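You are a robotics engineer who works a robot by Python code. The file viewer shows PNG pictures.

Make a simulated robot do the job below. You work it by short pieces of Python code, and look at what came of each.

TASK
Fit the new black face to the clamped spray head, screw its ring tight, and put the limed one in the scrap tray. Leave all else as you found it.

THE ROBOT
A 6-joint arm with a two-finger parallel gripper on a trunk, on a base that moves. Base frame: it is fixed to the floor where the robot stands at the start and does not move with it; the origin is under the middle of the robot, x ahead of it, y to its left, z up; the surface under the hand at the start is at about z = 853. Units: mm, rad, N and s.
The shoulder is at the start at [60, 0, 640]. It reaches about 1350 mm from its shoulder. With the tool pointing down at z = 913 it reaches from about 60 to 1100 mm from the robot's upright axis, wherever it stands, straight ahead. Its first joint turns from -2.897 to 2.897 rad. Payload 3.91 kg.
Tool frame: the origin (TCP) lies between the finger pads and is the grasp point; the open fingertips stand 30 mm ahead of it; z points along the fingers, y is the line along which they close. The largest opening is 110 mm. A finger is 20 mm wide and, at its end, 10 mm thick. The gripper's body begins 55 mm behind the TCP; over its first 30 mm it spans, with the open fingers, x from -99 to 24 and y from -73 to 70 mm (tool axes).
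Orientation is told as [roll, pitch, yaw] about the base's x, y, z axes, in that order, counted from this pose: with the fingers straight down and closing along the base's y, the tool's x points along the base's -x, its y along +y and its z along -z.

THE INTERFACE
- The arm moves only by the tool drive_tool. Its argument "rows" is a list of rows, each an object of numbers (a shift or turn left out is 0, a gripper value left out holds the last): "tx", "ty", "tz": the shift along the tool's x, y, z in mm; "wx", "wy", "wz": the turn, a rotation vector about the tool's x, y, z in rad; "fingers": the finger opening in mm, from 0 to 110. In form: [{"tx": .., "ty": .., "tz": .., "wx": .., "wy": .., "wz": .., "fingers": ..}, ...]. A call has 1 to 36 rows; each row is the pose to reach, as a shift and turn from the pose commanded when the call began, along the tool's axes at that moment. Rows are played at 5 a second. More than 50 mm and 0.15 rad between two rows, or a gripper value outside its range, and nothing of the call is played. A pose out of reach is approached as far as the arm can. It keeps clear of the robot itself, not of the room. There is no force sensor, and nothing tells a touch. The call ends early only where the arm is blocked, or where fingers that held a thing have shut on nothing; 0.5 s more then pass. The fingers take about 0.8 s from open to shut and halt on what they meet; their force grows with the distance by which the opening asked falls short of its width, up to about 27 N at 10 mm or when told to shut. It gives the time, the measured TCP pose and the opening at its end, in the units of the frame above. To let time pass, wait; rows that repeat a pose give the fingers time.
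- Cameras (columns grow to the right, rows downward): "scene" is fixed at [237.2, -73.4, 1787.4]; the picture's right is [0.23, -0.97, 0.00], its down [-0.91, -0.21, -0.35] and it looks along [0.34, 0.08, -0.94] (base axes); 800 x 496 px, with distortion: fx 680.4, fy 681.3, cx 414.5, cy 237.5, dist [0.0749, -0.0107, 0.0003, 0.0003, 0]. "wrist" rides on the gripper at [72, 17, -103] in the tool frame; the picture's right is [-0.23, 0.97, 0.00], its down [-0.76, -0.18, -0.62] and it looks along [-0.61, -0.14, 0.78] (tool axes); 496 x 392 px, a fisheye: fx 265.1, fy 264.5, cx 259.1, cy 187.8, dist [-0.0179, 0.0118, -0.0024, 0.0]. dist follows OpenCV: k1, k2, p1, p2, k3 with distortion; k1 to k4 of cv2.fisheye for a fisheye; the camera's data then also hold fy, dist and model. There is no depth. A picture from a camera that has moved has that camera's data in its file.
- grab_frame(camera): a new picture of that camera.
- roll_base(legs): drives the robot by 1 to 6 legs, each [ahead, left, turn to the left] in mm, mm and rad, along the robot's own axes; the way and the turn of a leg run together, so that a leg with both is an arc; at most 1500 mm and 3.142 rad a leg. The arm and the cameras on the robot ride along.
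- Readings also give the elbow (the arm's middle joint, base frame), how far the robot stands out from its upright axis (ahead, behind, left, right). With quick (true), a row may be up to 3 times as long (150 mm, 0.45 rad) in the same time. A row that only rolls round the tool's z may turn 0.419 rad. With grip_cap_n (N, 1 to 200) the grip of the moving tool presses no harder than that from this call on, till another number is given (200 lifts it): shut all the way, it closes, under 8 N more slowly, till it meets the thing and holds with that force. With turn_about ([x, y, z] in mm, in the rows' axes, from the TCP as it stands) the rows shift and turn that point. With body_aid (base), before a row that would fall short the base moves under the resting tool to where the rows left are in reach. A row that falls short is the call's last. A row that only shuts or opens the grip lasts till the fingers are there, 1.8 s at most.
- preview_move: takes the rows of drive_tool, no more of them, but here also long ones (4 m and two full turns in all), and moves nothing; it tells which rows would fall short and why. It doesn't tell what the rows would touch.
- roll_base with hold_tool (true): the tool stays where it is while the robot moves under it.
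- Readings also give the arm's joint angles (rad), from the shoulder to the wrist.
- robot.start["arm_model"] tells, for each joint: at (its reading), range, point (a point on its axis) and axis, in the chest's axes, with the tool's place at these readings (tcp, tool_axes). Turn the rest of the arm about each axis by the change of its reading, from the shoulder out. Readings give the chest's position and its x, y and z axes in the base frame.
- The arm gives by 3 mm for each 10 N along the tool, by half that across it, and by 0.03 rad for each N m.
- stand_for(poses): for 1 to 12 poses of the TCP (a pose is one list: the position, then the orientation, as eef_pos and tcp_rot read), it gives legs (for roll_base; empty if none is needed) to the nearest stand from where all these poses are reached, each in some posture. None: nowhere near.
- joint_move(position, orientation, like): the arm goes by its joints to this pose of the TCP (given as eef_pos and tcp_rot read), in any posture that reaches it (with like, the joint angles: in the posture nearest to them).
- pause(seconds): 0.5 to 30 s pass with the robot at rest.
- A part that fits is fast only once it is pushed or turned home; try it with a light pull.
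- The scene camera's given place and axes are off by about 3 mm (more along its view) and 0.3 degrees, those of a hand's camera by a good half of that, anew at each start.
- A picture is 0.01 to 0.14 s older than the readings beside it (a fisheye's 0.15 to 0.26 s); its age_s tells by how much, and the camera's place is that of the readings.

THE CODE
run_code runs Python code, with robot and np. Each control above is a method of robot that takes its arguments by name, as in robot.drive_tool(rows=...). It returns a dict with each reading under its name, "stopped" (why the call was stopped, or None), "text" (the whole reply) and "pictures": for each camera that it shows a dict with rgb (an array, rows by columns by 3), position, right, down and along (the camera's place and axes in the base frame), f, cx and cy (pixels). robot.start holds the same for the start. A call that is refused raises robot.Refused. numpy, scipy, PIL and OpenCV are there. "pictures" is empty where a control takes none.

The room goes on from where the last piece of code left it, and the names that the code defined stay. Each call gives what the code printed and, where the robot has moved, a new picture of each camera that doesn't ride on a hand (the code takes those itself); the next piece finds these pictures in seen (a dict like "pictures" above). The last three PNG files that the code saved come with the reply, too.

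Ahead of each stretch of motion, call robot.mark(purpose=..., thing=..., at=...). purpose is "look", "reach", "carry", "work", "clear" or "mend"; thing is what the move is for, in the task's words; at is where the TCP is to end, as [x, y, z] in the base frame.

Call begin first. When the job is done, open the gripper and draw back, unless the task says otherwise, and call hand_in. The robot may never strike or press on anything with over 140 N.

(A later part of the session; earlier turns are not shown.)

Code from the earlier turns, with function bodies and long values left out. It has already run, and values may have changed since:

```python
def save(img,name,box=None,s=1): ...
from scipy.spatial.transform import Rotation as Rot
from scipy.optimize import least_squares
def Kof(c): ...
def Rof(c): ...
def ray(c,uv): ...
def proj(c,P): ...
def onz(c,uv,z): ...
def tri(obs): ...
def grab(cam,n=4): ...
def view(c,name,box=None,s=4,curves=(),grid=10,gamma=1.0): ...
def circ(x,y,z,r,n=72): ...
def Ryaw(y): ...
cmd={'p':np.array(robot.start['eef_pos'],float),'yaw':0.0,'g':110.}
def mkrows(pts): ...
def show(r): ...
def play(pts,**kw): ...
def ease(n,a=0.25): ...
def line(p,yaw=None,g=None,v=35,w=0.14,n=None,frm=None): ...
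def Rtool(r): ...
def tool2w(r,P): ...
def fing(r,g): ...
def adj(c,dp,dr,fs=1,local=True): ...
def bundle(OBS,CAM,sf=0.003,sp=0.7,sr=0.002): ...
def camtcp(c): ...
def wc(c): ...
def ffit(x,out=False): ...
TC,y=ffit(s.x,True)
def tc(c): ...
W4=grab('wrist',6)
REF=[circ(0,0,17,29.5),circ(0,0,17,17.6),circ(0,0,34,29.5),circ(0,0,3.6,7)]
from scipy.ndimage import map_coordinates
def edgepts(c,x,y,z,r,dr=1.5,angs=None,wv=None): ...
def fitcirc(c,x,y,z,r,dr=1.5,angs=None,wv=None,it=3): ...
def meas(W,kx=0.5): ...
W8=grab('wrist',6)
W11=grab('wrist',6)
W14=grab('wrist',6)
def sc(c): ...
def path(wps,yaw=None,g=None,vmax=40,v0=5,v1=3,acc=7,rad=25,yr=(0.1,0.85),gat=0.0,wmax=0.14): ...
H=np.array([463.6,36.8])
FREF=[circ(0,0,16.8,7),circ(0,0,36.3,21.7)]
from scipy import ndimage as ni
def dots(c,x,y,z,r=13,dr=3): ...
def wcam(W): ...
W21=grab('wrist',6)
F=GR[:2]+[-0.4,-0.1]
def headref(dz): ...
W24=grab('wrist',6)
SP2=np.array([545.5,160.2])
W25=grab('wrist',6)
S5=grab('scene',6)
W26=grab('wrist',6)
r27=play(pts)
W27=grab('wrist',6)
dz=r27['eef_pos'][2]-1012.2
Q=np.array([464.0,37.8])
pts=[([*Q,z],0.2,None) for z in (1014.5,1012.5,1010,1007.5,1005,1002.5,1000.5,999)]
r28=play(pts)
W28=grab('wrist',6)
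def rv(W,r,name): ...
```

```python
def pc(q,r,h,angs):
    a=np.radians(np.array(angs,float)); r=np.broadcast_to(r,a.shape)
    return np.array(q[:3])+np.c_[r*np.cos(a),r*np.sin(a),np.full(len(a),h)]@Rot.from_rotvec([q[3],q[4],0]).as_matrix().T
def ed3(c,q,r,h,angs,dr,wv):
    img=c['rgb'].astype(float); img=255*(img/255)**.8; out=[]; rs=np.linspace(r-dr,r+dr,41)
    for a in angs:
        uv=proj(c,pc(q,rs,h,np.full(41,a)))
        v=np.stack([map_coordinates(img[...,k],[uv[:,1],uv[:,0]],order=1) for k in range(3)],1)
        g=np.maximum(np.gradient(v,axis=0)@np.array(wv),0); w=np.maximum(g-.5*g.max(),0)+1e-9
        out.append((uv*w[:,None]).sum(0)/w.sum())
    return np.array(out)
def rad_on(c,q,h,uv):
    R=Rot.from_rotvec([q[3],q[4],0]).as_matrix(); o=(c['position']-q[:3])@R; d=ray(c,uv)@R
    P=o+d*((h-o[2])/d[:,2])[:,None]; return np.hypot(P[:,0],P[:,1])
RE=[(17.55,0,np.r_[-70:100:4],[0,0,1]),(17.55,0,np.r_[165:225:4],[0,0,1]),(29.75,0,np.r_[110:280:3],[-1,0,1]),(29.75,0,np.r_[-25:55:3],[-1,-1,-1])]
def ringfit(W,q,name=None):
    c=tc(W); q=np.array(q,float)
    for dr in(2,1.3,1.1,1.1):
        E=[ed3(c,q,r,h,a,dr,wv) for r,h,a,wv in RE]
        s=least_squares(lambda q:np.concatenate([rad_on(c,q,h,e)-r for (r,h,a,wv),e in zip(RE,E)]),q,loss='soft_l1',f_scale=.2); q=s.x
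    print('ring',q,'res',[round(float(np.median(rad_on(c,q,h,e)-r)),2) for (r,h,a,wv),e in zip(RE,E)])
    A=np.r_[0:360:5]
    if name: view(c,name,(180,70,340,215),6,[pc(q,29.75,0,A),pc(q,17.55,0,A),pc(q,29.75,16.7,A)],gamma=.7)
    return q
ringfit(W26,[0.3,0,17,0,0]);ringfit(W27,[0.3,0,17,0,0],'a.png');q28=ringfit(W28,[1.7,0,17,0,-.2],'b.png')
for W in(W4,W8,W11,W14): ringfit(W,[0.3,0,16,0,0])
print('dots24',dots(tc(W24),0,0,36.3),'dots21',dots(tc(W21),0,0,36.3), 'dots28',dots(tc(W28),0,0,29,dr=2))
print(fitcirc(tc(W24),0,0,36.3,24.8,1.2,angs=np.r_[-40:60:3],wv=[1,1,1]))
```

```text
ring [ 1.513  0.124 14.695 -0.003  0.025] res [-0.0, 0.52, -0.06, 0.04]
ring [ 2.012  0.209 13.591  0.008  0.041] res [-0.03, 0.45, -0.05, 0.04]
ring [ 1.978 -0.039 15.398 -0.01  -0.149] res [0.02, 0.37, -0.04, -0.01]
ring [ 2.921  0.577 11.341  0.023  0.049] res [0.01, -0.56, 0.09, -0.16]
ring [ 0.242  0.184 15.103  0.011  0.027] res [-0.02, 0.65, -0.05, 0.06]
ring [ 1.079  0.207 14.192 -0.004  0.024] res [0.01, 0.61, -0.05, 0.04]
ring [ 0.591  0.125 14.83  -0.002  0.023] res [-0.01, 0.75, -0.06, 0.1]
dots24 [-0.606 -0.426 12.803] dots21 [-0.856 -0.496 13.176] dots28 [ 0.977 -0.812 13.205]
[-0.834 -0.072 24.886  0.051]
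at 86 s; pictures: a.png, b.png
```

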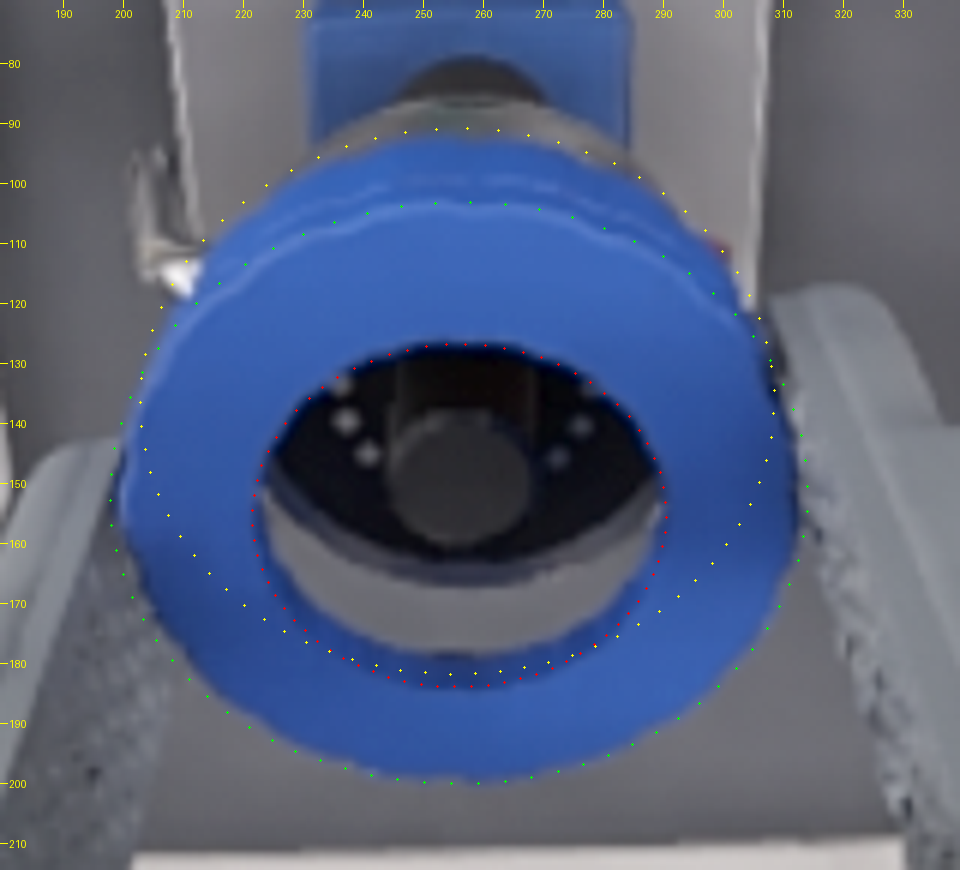

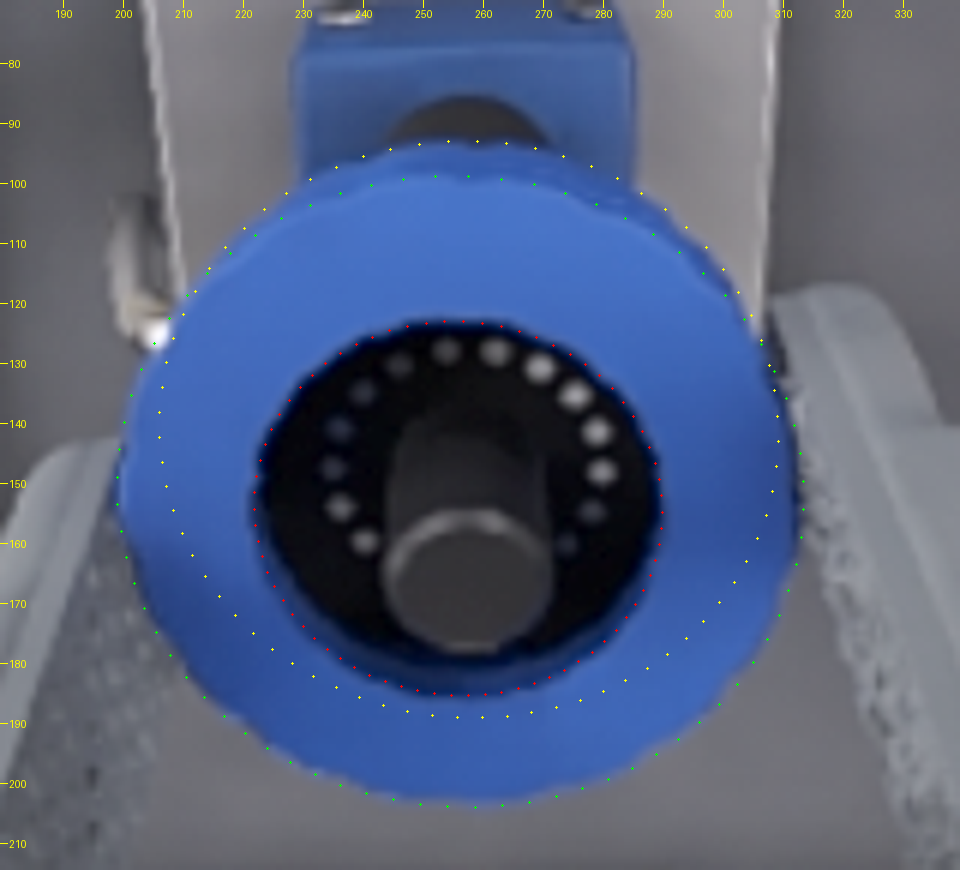

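```python
def dotc(W,guess):
    g=W['rgb'].astype(float)[...,:2].mean(2); out=[]
    for u,v in guess:
        for it in range(6):
            U,V=np.meshgrid(np.arange(-3,3.01,.25),np.arange(-3,3.01,.25)); m=U**2+V**2<3**2
            val=map_coordinates(g,[v+V,u+U],order=1); lo,hi=val[m].min(),val[m].max(); w=np.maximum(val-(lo+.5*(hi-lo)),0)*m
            u+=(w*U).sum()/w.sum(); v+=(w*V).sum()/w.sum()
        out.append((u,v))
    return np.array(out)
d24=dotc(W24,[(239.8,152.7),(235.8,147),(234.3,140.5),(235.6,134),(239.3,128),(245.2,123.7),(252.8,121.3),(260.8,121.4),(268.1,124.2),(273.8,128.6),(277.3,134.8),(278,141.4),(276.5,148),(272.3,153.3)])
d28=dotc(W28,[(240.2,159.7),(236.1,154),(234.9,147.5),(236,141),(239.7,135),(246,130.2),(253.9,128),(262,128),(269.5,130.7),(275.3,135.3),(279,141.3),(279.8,148),(278.1,154.7),(274,160)])
d27=dotc(W27,[(240.8,145.1),(237.2,139.5),(276.3,140.5),(272.5,146)])
def dotfit(d,idx,r=12.7,z=None):
    def f(q):
        a=q[3]+np.radians(20)*np.array(idx); zz=q[2] if z is None else z
        return np.r_[(proj(TC,np.c_[q[0]+r*np.cos(a),q[1]+r*np.sin(a),np.full(len(a),zz)])-d).ravel(),1e-4*(q[2]-35)]
    s=least_squares(f,[0,0,35,-2.0]); return s.x,np.std(s.fun)
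print('24',dotfit(d24,range(14)));print('28',dotfit(d28,range(14)));print('27',dotfit(d27,[0,1,12,13]))
for z in(34.5,35.3,36):
    print(z,dotfit(d24,range(14),z=z),dotfit(d28,range(14),z=z-6.7),dotfit(d27,[0,1,12,13],z=z+5.9))
RE=[(17.5,0,np.r_[-100:130:4],[0,0,1]),(29.5,0,np.r_[95:300:3],[-1,0,1]),(29.5,0,np.r_[-25:55:3],[-1,-1,-1])]
for W in(W8,W11,W14,W25,W26,W27): ringfit(W,[0.3,0,16,0,0])
q28=ringfit(W28,[1.7,0,17,0,-.2],'b.png')
AM=robot.start['arm_model']
def fk(r):
    q=np.array(r['joint angles'])-AM['at']; p=np.array(AM['tcp']);
    for i in range(6,-1,-1):
        o=np.array(AM['point'][i]); p=o+Rot.from_rotvec(np.array(AM['axis'][i])*q[i]).apply(p-o)
    return p+[65.2,2.2,637]
for n in [4,8,11,14,16,17,18,22,23,27,28]:
    r=globals()['r%d'%n]; print(n,fk(r),r['eef_pos'],camtcp(globals()['W%d'%n])[0])
print(24,camtcp(W24))
```

```text
24 (array([-0.042, -0.284, 35.16 , -2.016]), np.float64(0.061871601221794))
28 (array([-2.519, -0.525, 31.507, -1.994]), np.float64(1.0899010116685972))
27 (array([ 1.106,  0.359, 42.164, -2.014]), np.float64(0.00978727843934896))
34.5 (array([ 0.283, -0.202, 35.   , -2.016]), np.float64(0.09194320688657404)) (array([-0.576, -0.049, 35.   , -1.994]), np.float64(1.162415253520697)) (array([ 2.039,  0.59 , 35.   , -2.014]), np.float64(0.14962877917861317))
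35.3 (array([-0.111, -0.301, 35.   , -2.016]), np.float64(0.06350372854201272)) (array([-0.995, -0.152, 35.   , -1.994]), np.float64(1.1344963913614643)) (array([ 1.616,  0.485, 35.   , -2.014]), np.float64(0.08172092484990129))
36 (array([-0.456, -0.388, 35.   , -2.016]), np.float64(0.10558262173409076)) (array([-1.362, -0.242, 35.   , -1.994]), np.float64(1.115543479951265)) (array([ 1.246,  0.393, 35.   , -2.014]), np.float64(0.024171892365237396))
ring [ 0.647  0.316 14.727  0.008  0.036] res [-0.04, -0.03, 0.14]
ring [ 1.249  0.264 14.252 -0.007  0.026] res [-0.01, -0.03, 0.12]
ring [ 0.734  0.177 15.112 -0.001  0.029] res [-0.11, -0.01, 0.17]
ring [ 1.619 -0.473 14.428 -0.09  -0.024] res [-0.05, 0.02, -0.01]
ring [ 2.789  0.431 12.126  0.003  0.039] res [-0.16, 0.01, -0.02]
ring [ 1.677  0.202 14.141  0.01   0.004] res [-0.08, -0.01, 0.09]
ring [ 1.678 -0.126 16.503 -0.016 -0.173] res [-0.02, -0.01, 0.11]
4 [464.671  37.831 998.644] [464.1, 36.5, 998.5] [463.888  36.633 999.986]
8 [464.059  37.981 999.74 ] [463.1, 36.4, 999.3] [463.281  36.381 998.984]
11 [463.693  38.357 999.449] [462.0, 36.2, 999.3] [463.516  36.031 999.654]
14 [ 464.12    37.966 1004.684] [463.8, 37.3, 1004.2] [ 463.266   35.49  1004.126]
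16 [ 464.474   38.61  1012.371] [463.1, 36.3, 1012.1] [ 463.552   36.675 1012.211]
17 [ 464.066   38.572 1012.369] [463.0, 36.1, 1012.1] [ 463.471   36.464 1012.253]
18 [ 463.25    38.482 1050.913] [462.1, 37.4, 1051.7] [ 463.506   36.873 1051.545]
22 [ 463.883   38.551 1023.35 ] [463.4, 36.7, 1023.8] [ 463.689   37.695 1023.035]
23 [ 463.669   38.536 1009.074] [463.7, 37.0, 1010.5] [ 463.037   37.689 1009.144]
27 [ 465.636   37.699 1016.652] [464.1, 36.3, 1016.7] [ 464.349   36.975 1015.468]
28 [ 463.7     37.948 1003.583] [462.1, 36.1, 1004.2] [ 462.607   36.127 1003.265]
24 (array([ 462.997,   37.277, 1009.543]), array([-0.002, -0.   ,  0.2  ]))
at 86 s; pictures: b.png
```

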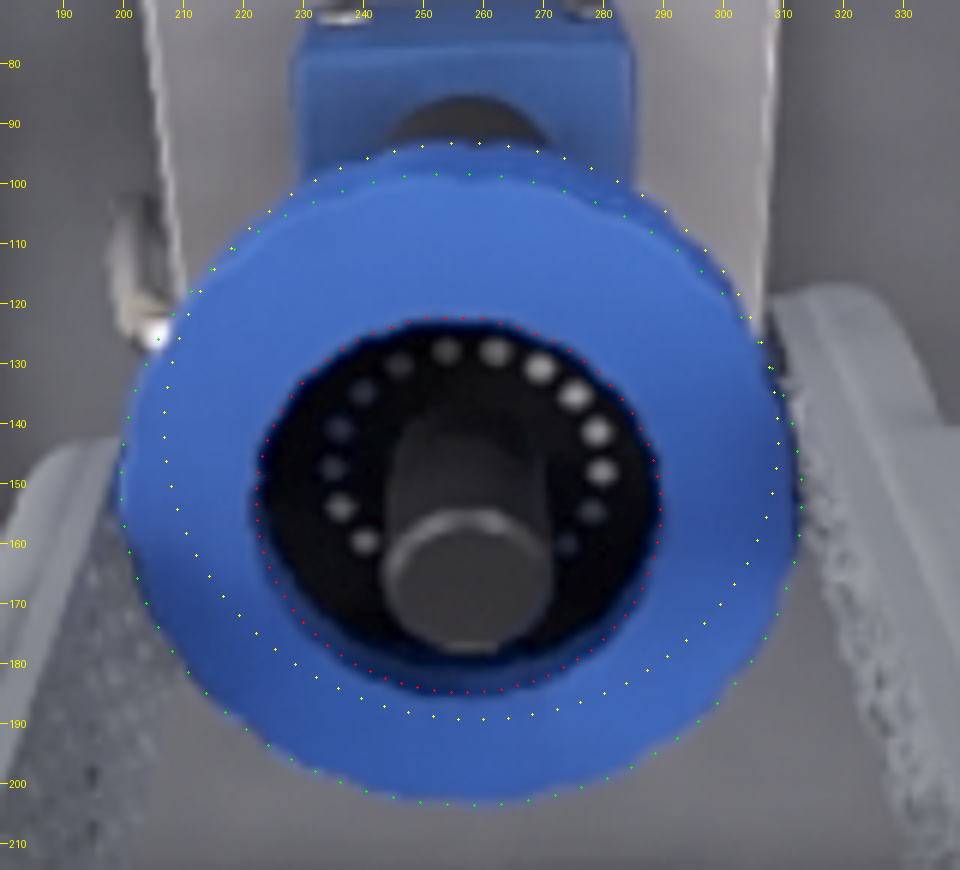

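```python
print(d28)
k=[0,1,2,3,5,6,7,8,9,10,11,12]
print(dotfit(d28[k],k))
k=[1,2,6,7,8,9,10,11]
print(dotfit(d28[k],k))
A=np.r_[0:360:5]
def ov(W,q,name): view(tc(W),name,(180,70,340,215),7,[pc(q,29.7,0,A),pc(q,17.7,0,A),pc(q,29.9,16.5,A),pc(q,17.6,4.5,A[20:60])],gamma=.6)
ov(W27,[0.2,0,17,0,0],'a.png'); ov(W28,[1.3,0,17,0,-.18],'b.png')
ov(W11,[0.1,0,15.5,0,0],'c.png')
```

```text
[[240.327 159.699]
 [236.323 154.185]
 [235.037 147.686]
 [236.264 140.907]
 [240.161 135.013]
 [246.11  130.481]
 [254.058 127.964]
 [262.265 128.11 ]
 [269.629 130.818]
 [275.465 135.44 ]
 [279.112 141.481]
 [279.866 148.21 ]
 [278.271 154.629]
 [267.529 160.557]]
(array([-1.425,  0.08 , 29.327, -2.018]), np.float64(0.12372359523631522))
(array([-1.414,  0.082, 29.304, -2.017]), np.float64(0.11655815373559689))
at 86 s; pictures: a.png, b.png, c.png
```

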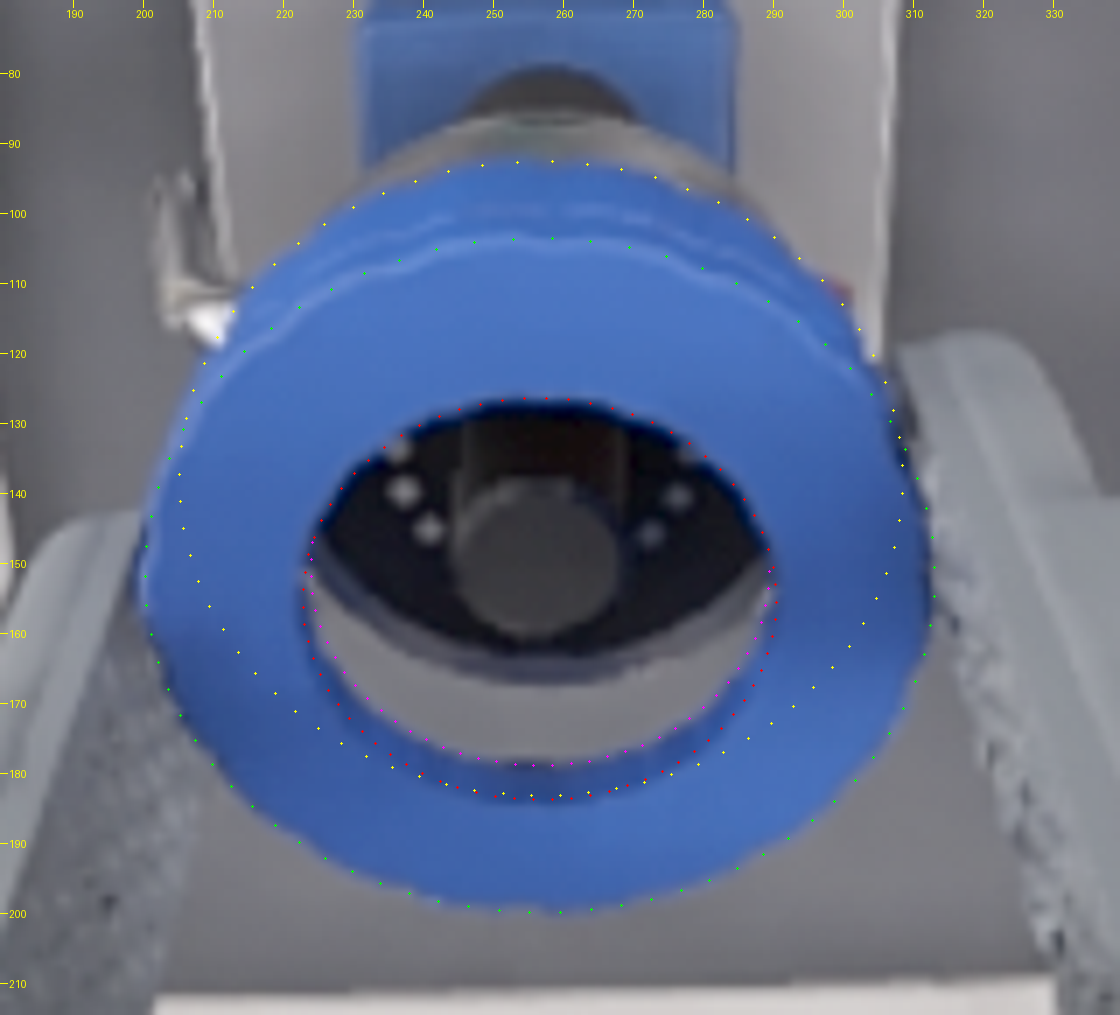

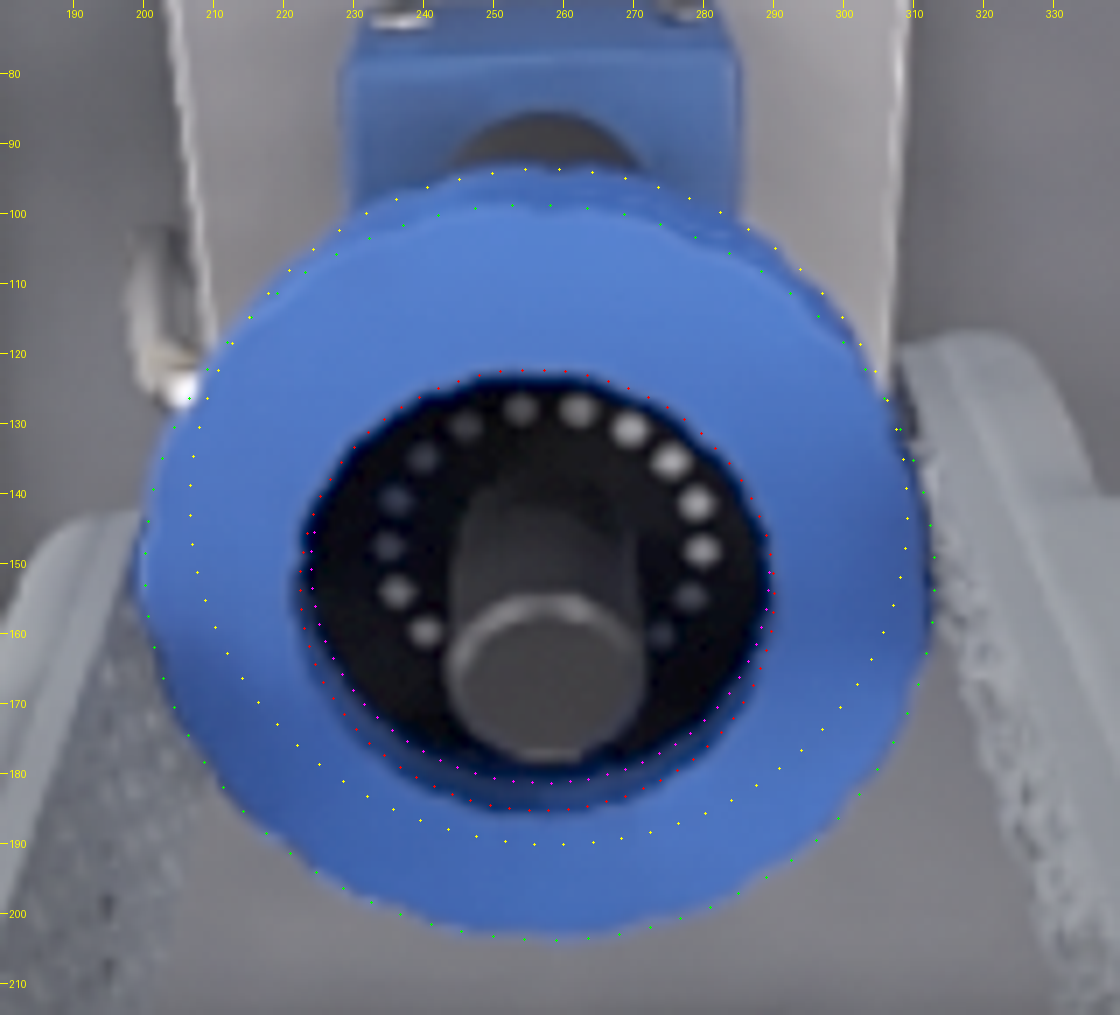

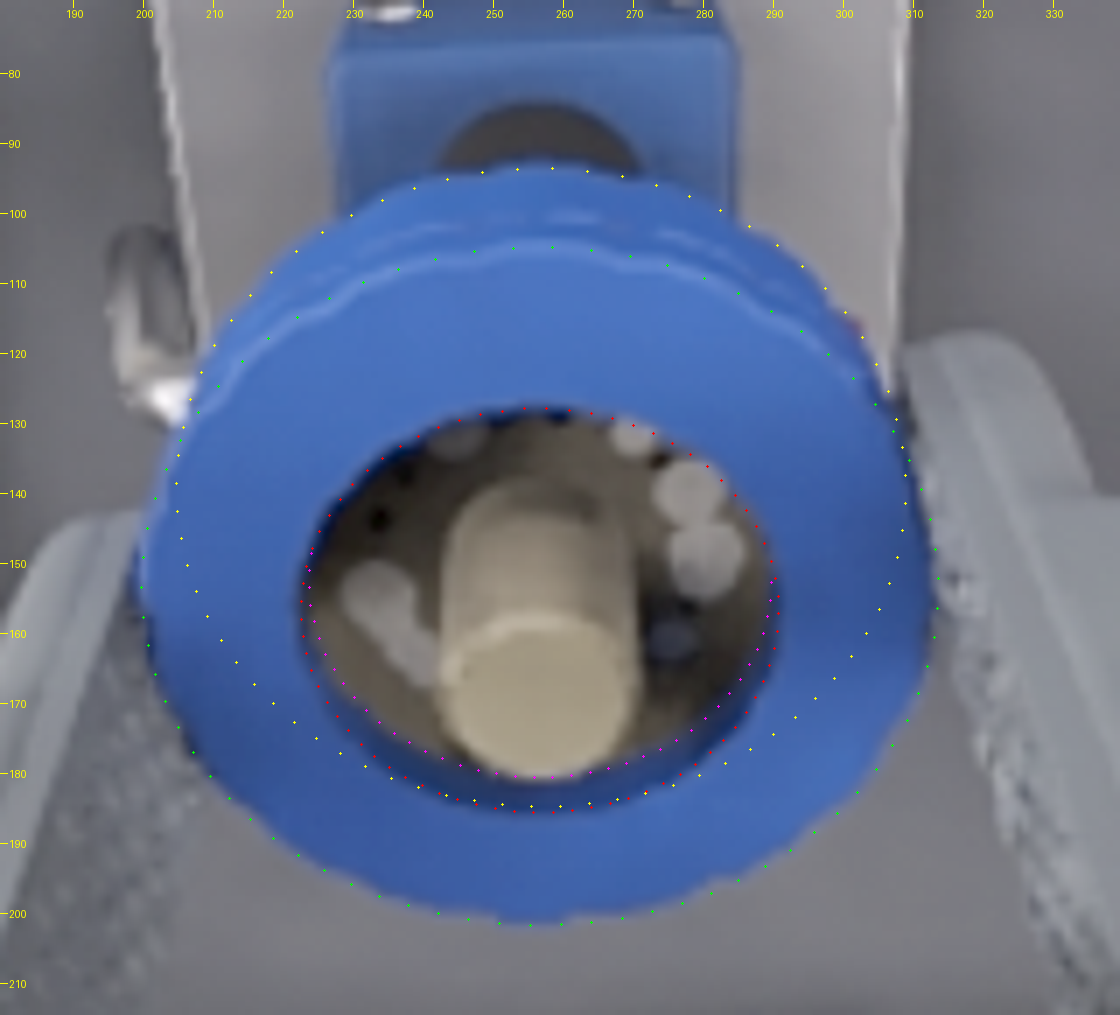

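```python
cmd['tilt']=0.0
def Rful(y,t): return Ryaw(y)@Rot.from_rotvec([0,t,0]).as_matrix()
def play4(pts,**kw):
    Rc=Rful(cmd['yaw'],cmd['tilt']); rows=[]
    for p,y,t,g in pts:
        d=Rc.T@(np.array(p,float)-cmd['p']); w=Rot.from_matrix(Rc.T@Rful(y,t)).as_rotvec()
        row=dict(zip(['tx','ty','tz','wx','wy','wz'],map(float,[*d,*w])))
        if g is not None: row['fingers']=float(g)
        rows.append(row)
    r=robot.drive_tool(rows=rows,**kw)
    cmd['p']=np.array(pts[-1][0],float); cmd['yaw']=pts[-1][1]; cmd['tilt']=pts[-1][2]
    show(r)
    if r['stopped']: print(r['text'])
    return r
CB=np.array([-1.65,0,33.2])
def mouth(c,t): return (np.array(c)-Rful(0.2,t)@CB,0.2,t,None)
print(cmd['p']+Rful(.2,0)@CB)
pts=[]
for s in np.linspace(0,1,10)[1:]:
    t=.18*s; pts.append(mouth([465.6-0.5*s,38.1,min(973.5-25*(.18-t)-1.8,970.5)],t))
robot.mark(purpose='mend',thing='ring (level it on the spray head)',at=list(map(float,pts[-1][0])))
r29=play4(pts)
W29=grab('wrist',6); print(camtcp(W29))
ov(W29,[1.3,0,17,0,-.18],'a.png')
```

```text
[465.617  38.128 965.8  ]
t 88.5 pos [467.4, 37.0, 1004.4] rot [0.001, 0.18, 0.201] grip 58.7 q [-0.101, -0.257, 0.0, 1.943, -0.019, 1.632, -0.101] stop None | cmd [ 469.334   38.958 1003.459] 0.2 err [-1.934 -1.958  0.941]
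(array([ 468.059,   37.066, 1004.472]), array([0.001, 0.178, 0.202]))
at 88 s; pictures: scene, a.png
```

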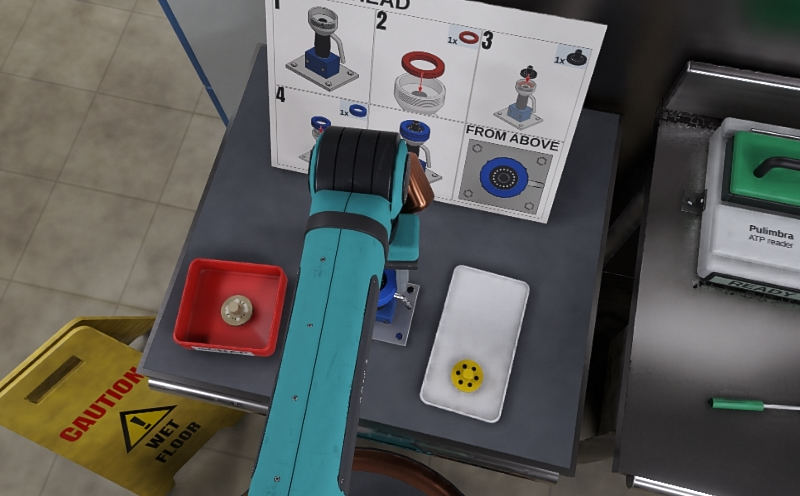

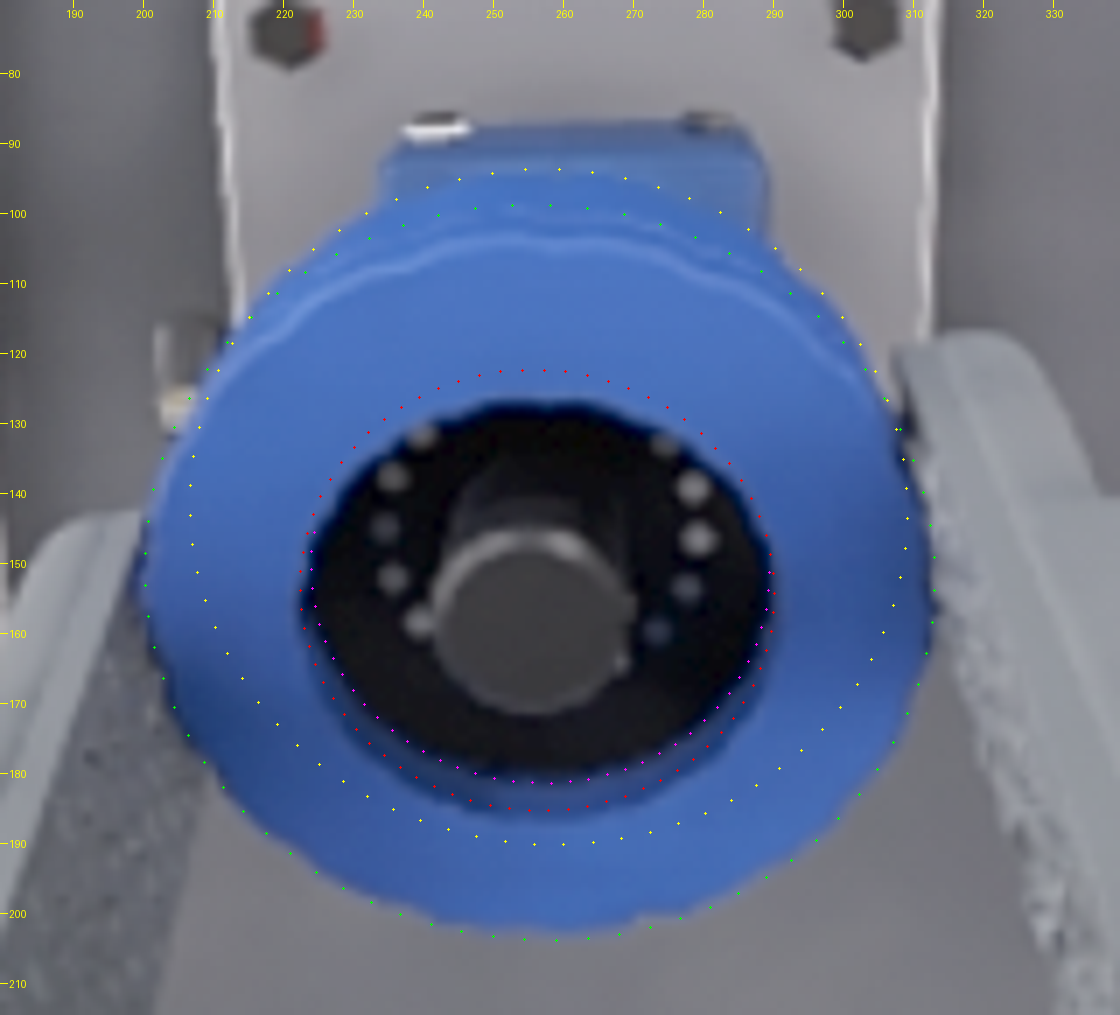

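```python
def dotfit(d,idx,t=0,r=12.7,z=None,a0=-2.0):
    def f(q):
        a=np.degrees(q[3])+20*np.array(idx); zz=q[2] if z is None else z
        return np.r_[(proj(TC,pc([q[0],q[1],zz,0,t],r,0,a))-d).ravel(),1e-4*(q[2]-35)]
    s=least_squares(f,[0,0,35,a0]); return s.x,np.std(s.fun)
d29=dotc(W29,[(235.6,152),(234.5,144.8),(235.6,137.7),(278.3,139),(279.2,146.4),(277.5,153.5)])
print(d29,dotfit(d29,[1,2,3,10,11,12],-.178))
q29=ringfit(W29,[0.3,0,16,0,-.04])
ov(W29,[0.3,0,16,0,-.04],'a.png'); ov(W29,q29,'b.png')
S6=grab('scene',6)
view(sc(S6),'c.png',(335,240,425,325),10,[circ(*H,985.5,29.7),circ(*H,969,29.7,36)],gamma=.7)
```

```text
[[235.773 152.177]
 [234.693 144.907]
 [235.601 137.715]
 [278.648 139.246]
 [279.372 146.513]
 [277.741 153.496]] (array([-0.084,  0.046, 29.626, -2.019]), np.float64(0.10314852391895576))
ring [ 0.619  0.09  15.777  0.003 -0.042] res [-0.12, -0.0, 0.21]
at 88 s; pictures: a.png, b.png, c.png
```

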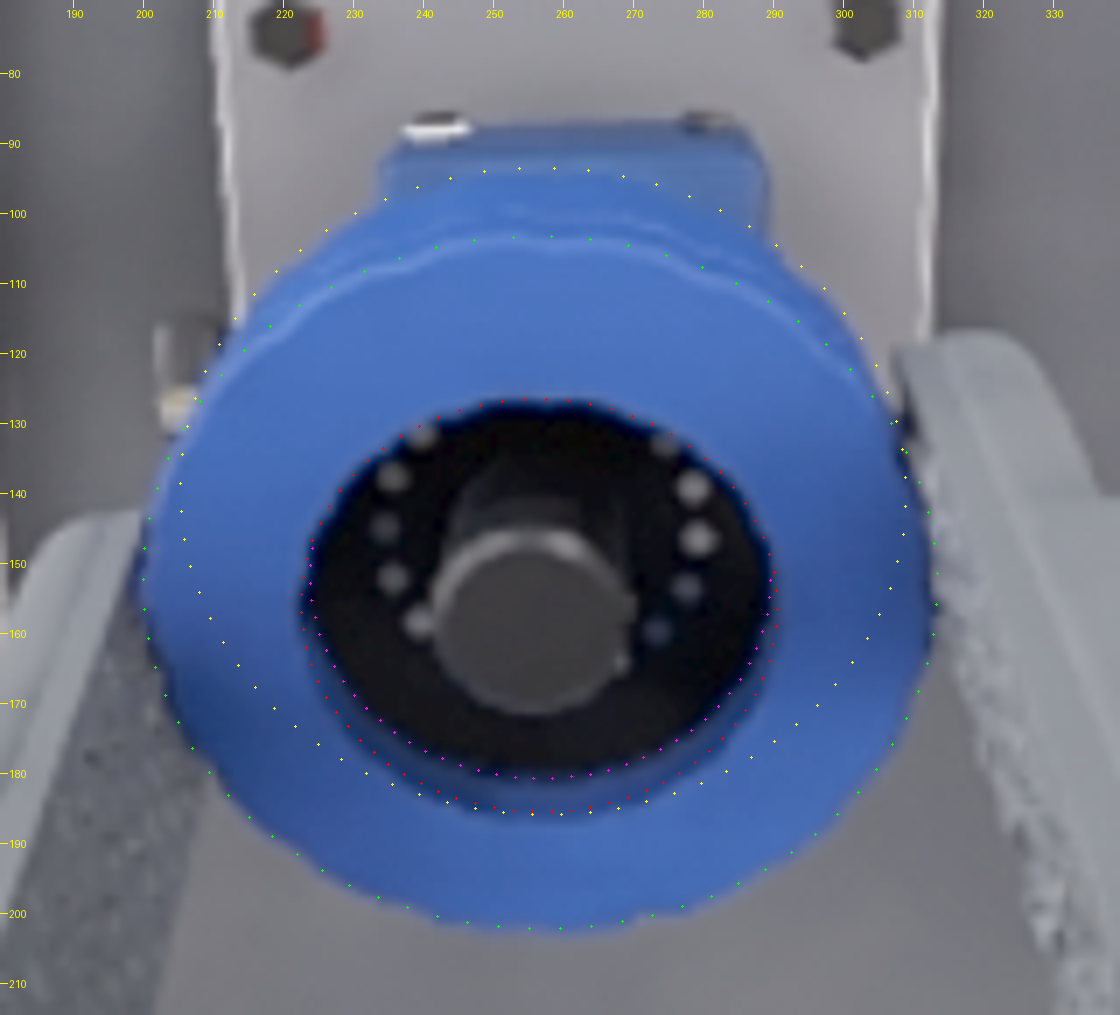

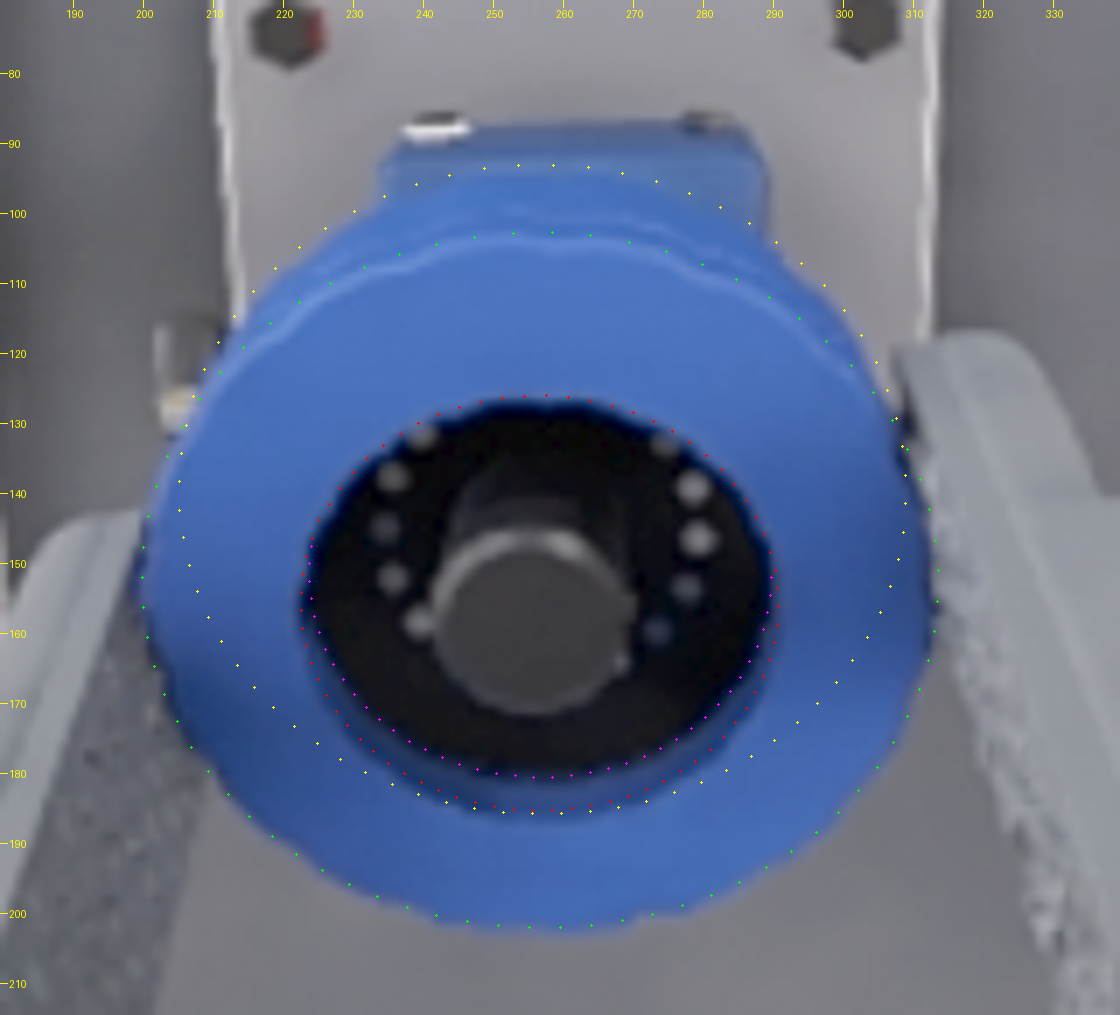

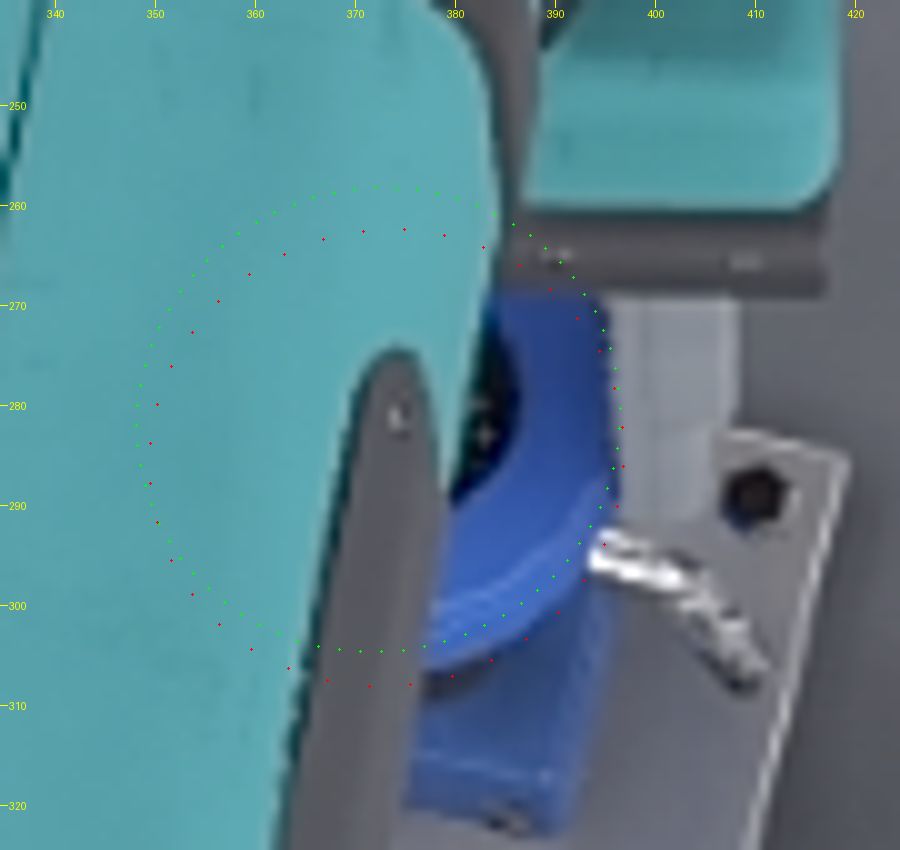

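```python
PV=np.array([0.05,0,22.5])
p0=cmd['p']+Rful(.2,.18)@PV; print(p0)
p1=np.array([464.55,38.05,p0[2]])
pts=[]
for s in np.linspace(0,1,8)[1:]:
    t=.18*(1-s); pts.append((p0+(p1-p0)*min(1,1.5*s)-Rful(.2,t)@PV,0.2,t,None))
robot.mark(purpose='mend',thing='ring (level it on the spray head)',at=list(map(float,pts[-1][0])))
r30=play4(pts)
W30=grab('wrist',6); print(camtcp(W30))
def head(W,z,idx=(1,2,3,10,11,12)):
    g=proj(TC,pc([0,0,z,0,0],12.7,0,np.degrees(-2.018)+20*np.array(idx)))
    o=dotfit(dotc(W,g),idx); print('face',o); return o[0]
head(W30,30); q30=ringfit(W30,[0.3,0,16,0,-.02])
ov(W30,[0.2,0,16,0,0],'a.png')
```

```text
[465.338  38.148 981.331]
t 90.1 pos [462.9, 37.2, 1005.7] rot [-0.003, 0.005, 0.202] grip 58.7 q [-0.094, -0.325, 0.0, 1.991, -0.005, 1.478, -0.106] stop None | cmd [ 464.599   38.06  1003.831] 0.2 err [-1.699 -0.86   1.869]
(array([ 463.019,   36.728, 1004.258]), array([-0.004,  0.   ,  0.205]))
face (array([ 0.159, -0.398, 29.439, -2.017]), np.float64(0.12057188834125183))
ring [ 1.776  0.386 14.701  0.002  0.059] res [-0.22, 0.04, 0.17]
at 90 s; pictures: scene, a.png
```

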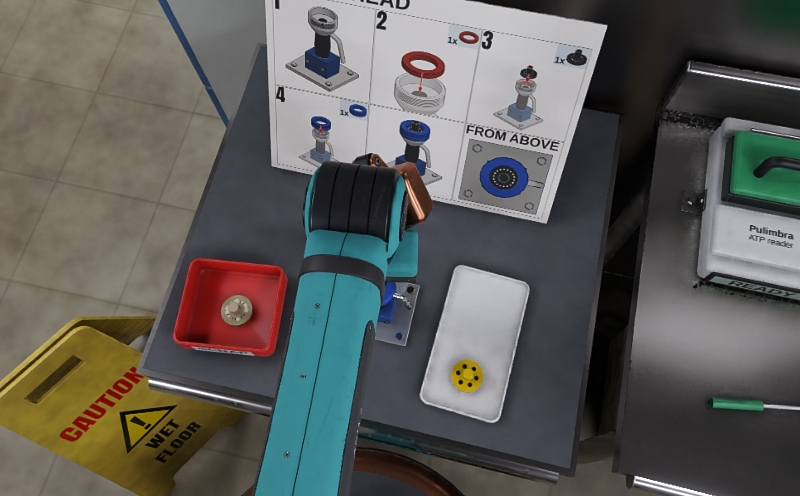

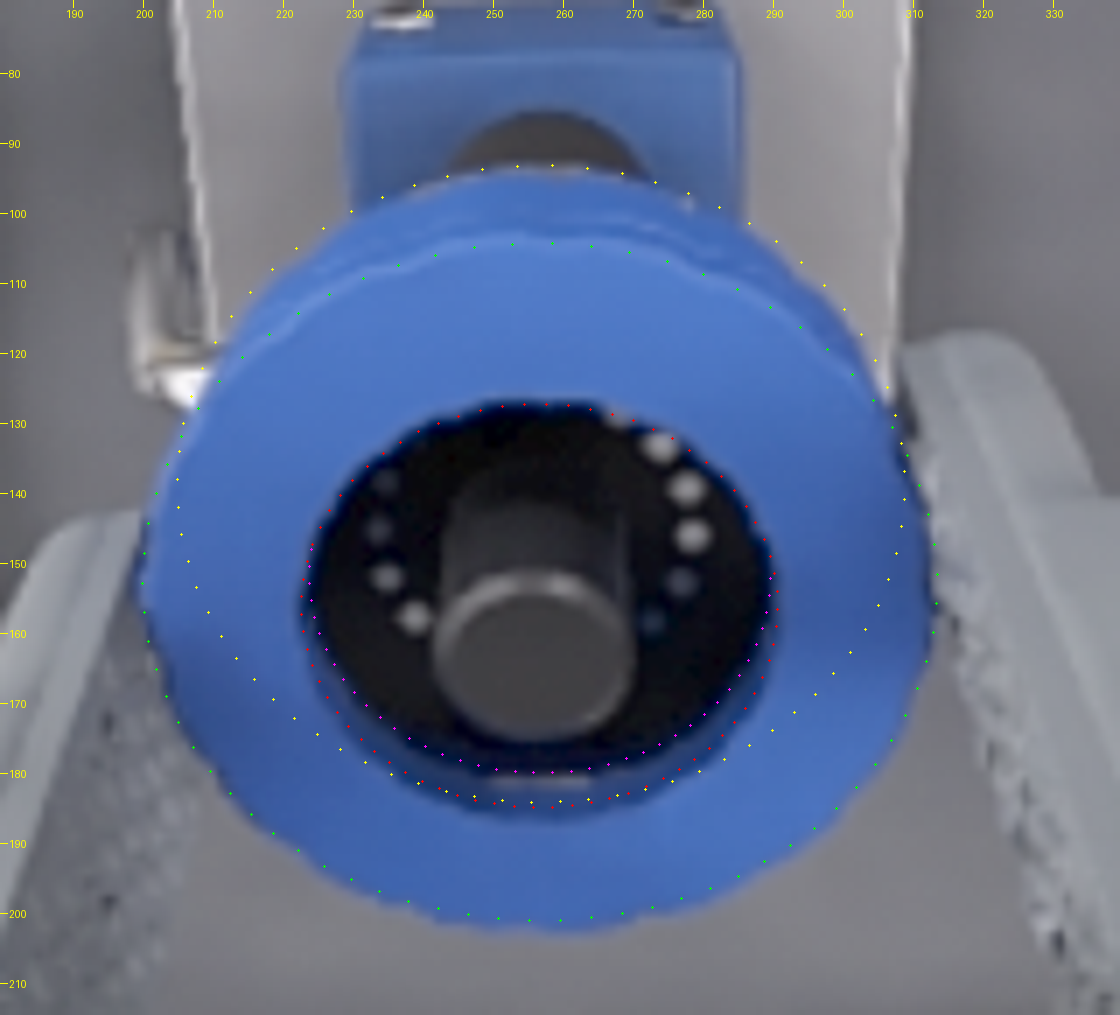

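```python
Q=cmd['p'][:2].copy()
robot.mark(purpose='work',thing='ring (screw it tight)',at=[463.3,36.7,997])
r31=play(line([*Q,998],n=4))
W31=grab('wrist',6); print(camtcp(W31))
head(W31,25.5); q31=ringfit(W31,[0.3,0,16,0,-.02])
ov(W31,[0.2,0,15.5,0,0],'a.png')
```

```text
t 91.1 pos [463.6, 37.1, 1002.3] rot [-0.001, 0.007, 0.202] grip 58.8 q [-0.093, -0.325, 0.0, 1.995, -0.003, 1.473, -0.108] stop None | cmd [464.599  38.06  998.   ] 0.2 err [-0.999 -0.96   4.3  ]
(array([ 462.848,   36.355, 1002.089]), array([-0.001,  0.003,  0.203]))
face (array([ 0.395, -0.362, 26.892, -2.021]), np.float64(0.10372710338083263))
ring [ 0.852  0.113 15.196  0.002 -0.01 ] res [-0.11, -0.01, 0.17]
at 91 s; pictures: scene, a.png
```

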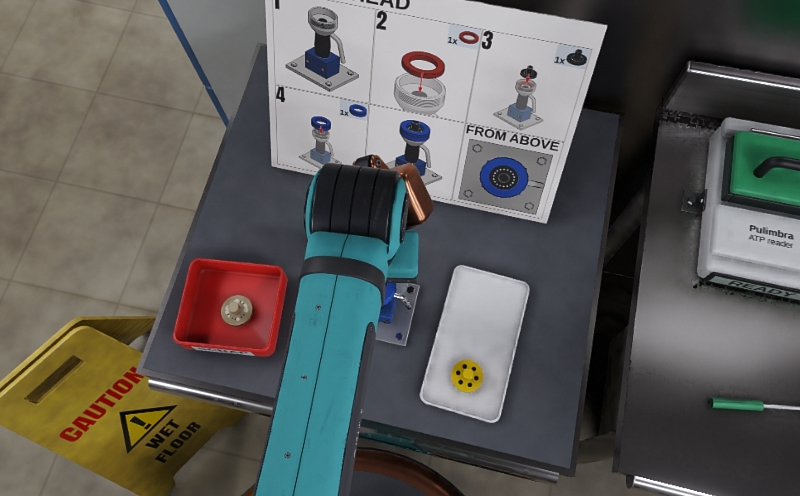

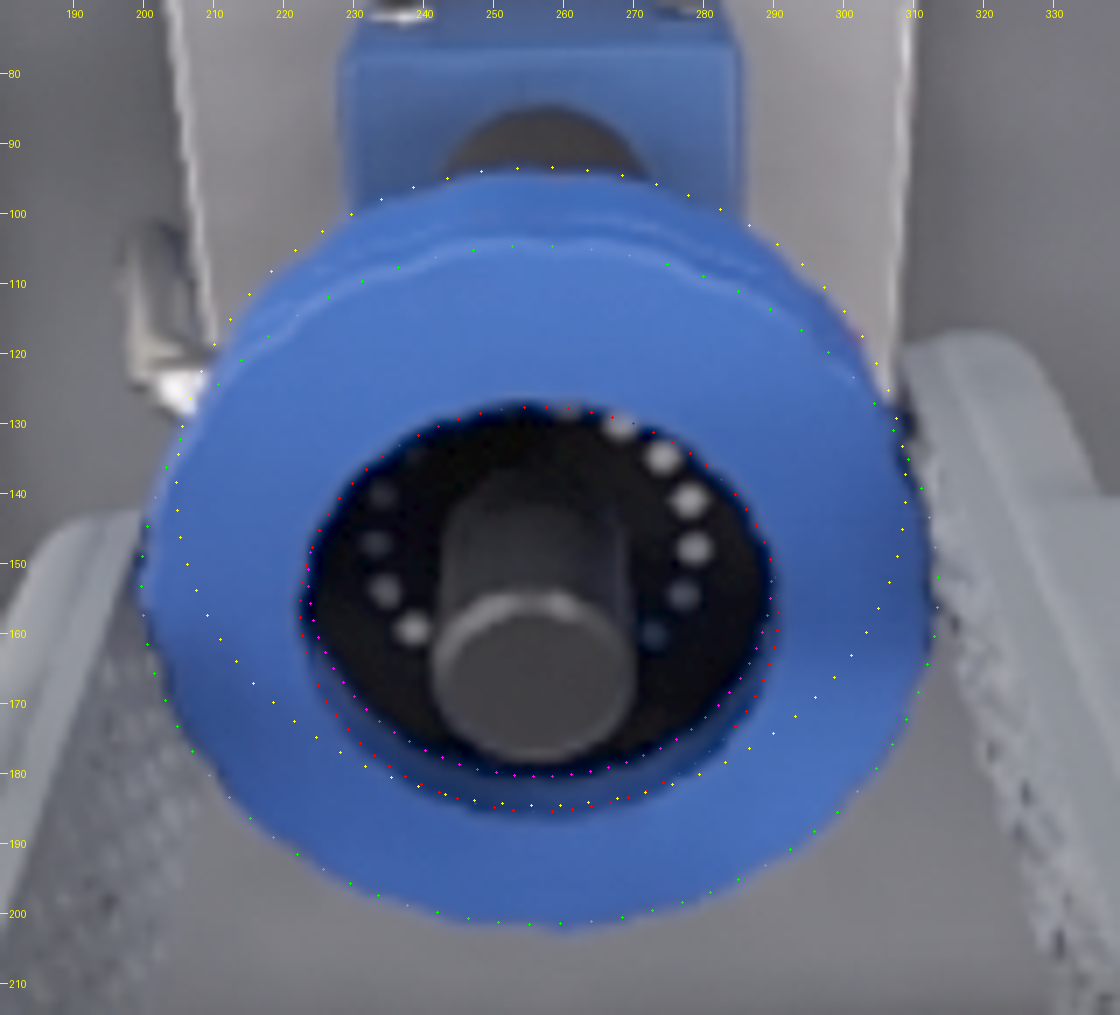

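```python
r32=play(line([464.8,38.05,997.8],-2.85,w=0.26))
W32=grab('wrist',6); print(camtcp(W32))
def head(W,z,x=0,y=0,show=False):
    c=tc(W); g=W['rgb'].astype(float)[...,:2].mean(2); best=None
    for a0 in np.arange(0,20,1.):
        a=np.array([t for t in a0+20*np.arange(-9,9) if -112<t<-50 or 55<t<140])
        uv=proj(TC,pc([x,y,z,0,0],12.7,0,a)); v=map_coordinates(ni.gaussian_filter(g,1),[uv[:,1],uv[:,0]],order=1).mean()
        if best is None or v>best[0]: best=(v,a,uv)
    v,a,uv=best; d=dotc(W,uv); idx=np.round((a-a[0])/20); k=np.linalg.norm(d-uv-np.median(d-uv,0),axis=1)<1.0
    o=dotfit(d[k],idx[k],a0=np.radians(a[0])); print('face',o,k.sum()); return o[0]
head(W32,26); q=ringfit(W32,[0.3,0,15.5,0,0])
ov(W32,[0.2,0,15.5,0,0],'a.png')
```

```text
t 94.7 pos [464.0, 36.9, 1001.5] rot [-0.002, 0.0, -2.846] grip 58.6 q [-0.089, -0.326, 0.0, 1.998, 0.002, 1.468, 2.936] stop None | cmd [464.8   38.05 997.8 ] -2.85 err [-0.8  -1.15  3.7 ]
(array([ 462.893,   36.95 , 1002.42 ]), array([-0.002, -0.001, -2.846]))
face (array([-1.242, -0.033, 25.839, -1.917]), np.float64(0.05735733058826962)) 3
ring [ 0.64   0.234 14.375  0.     0.03 ] res [0.06, -0.01, -0.31]
at 95 s; pictures: scene, a.png
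```

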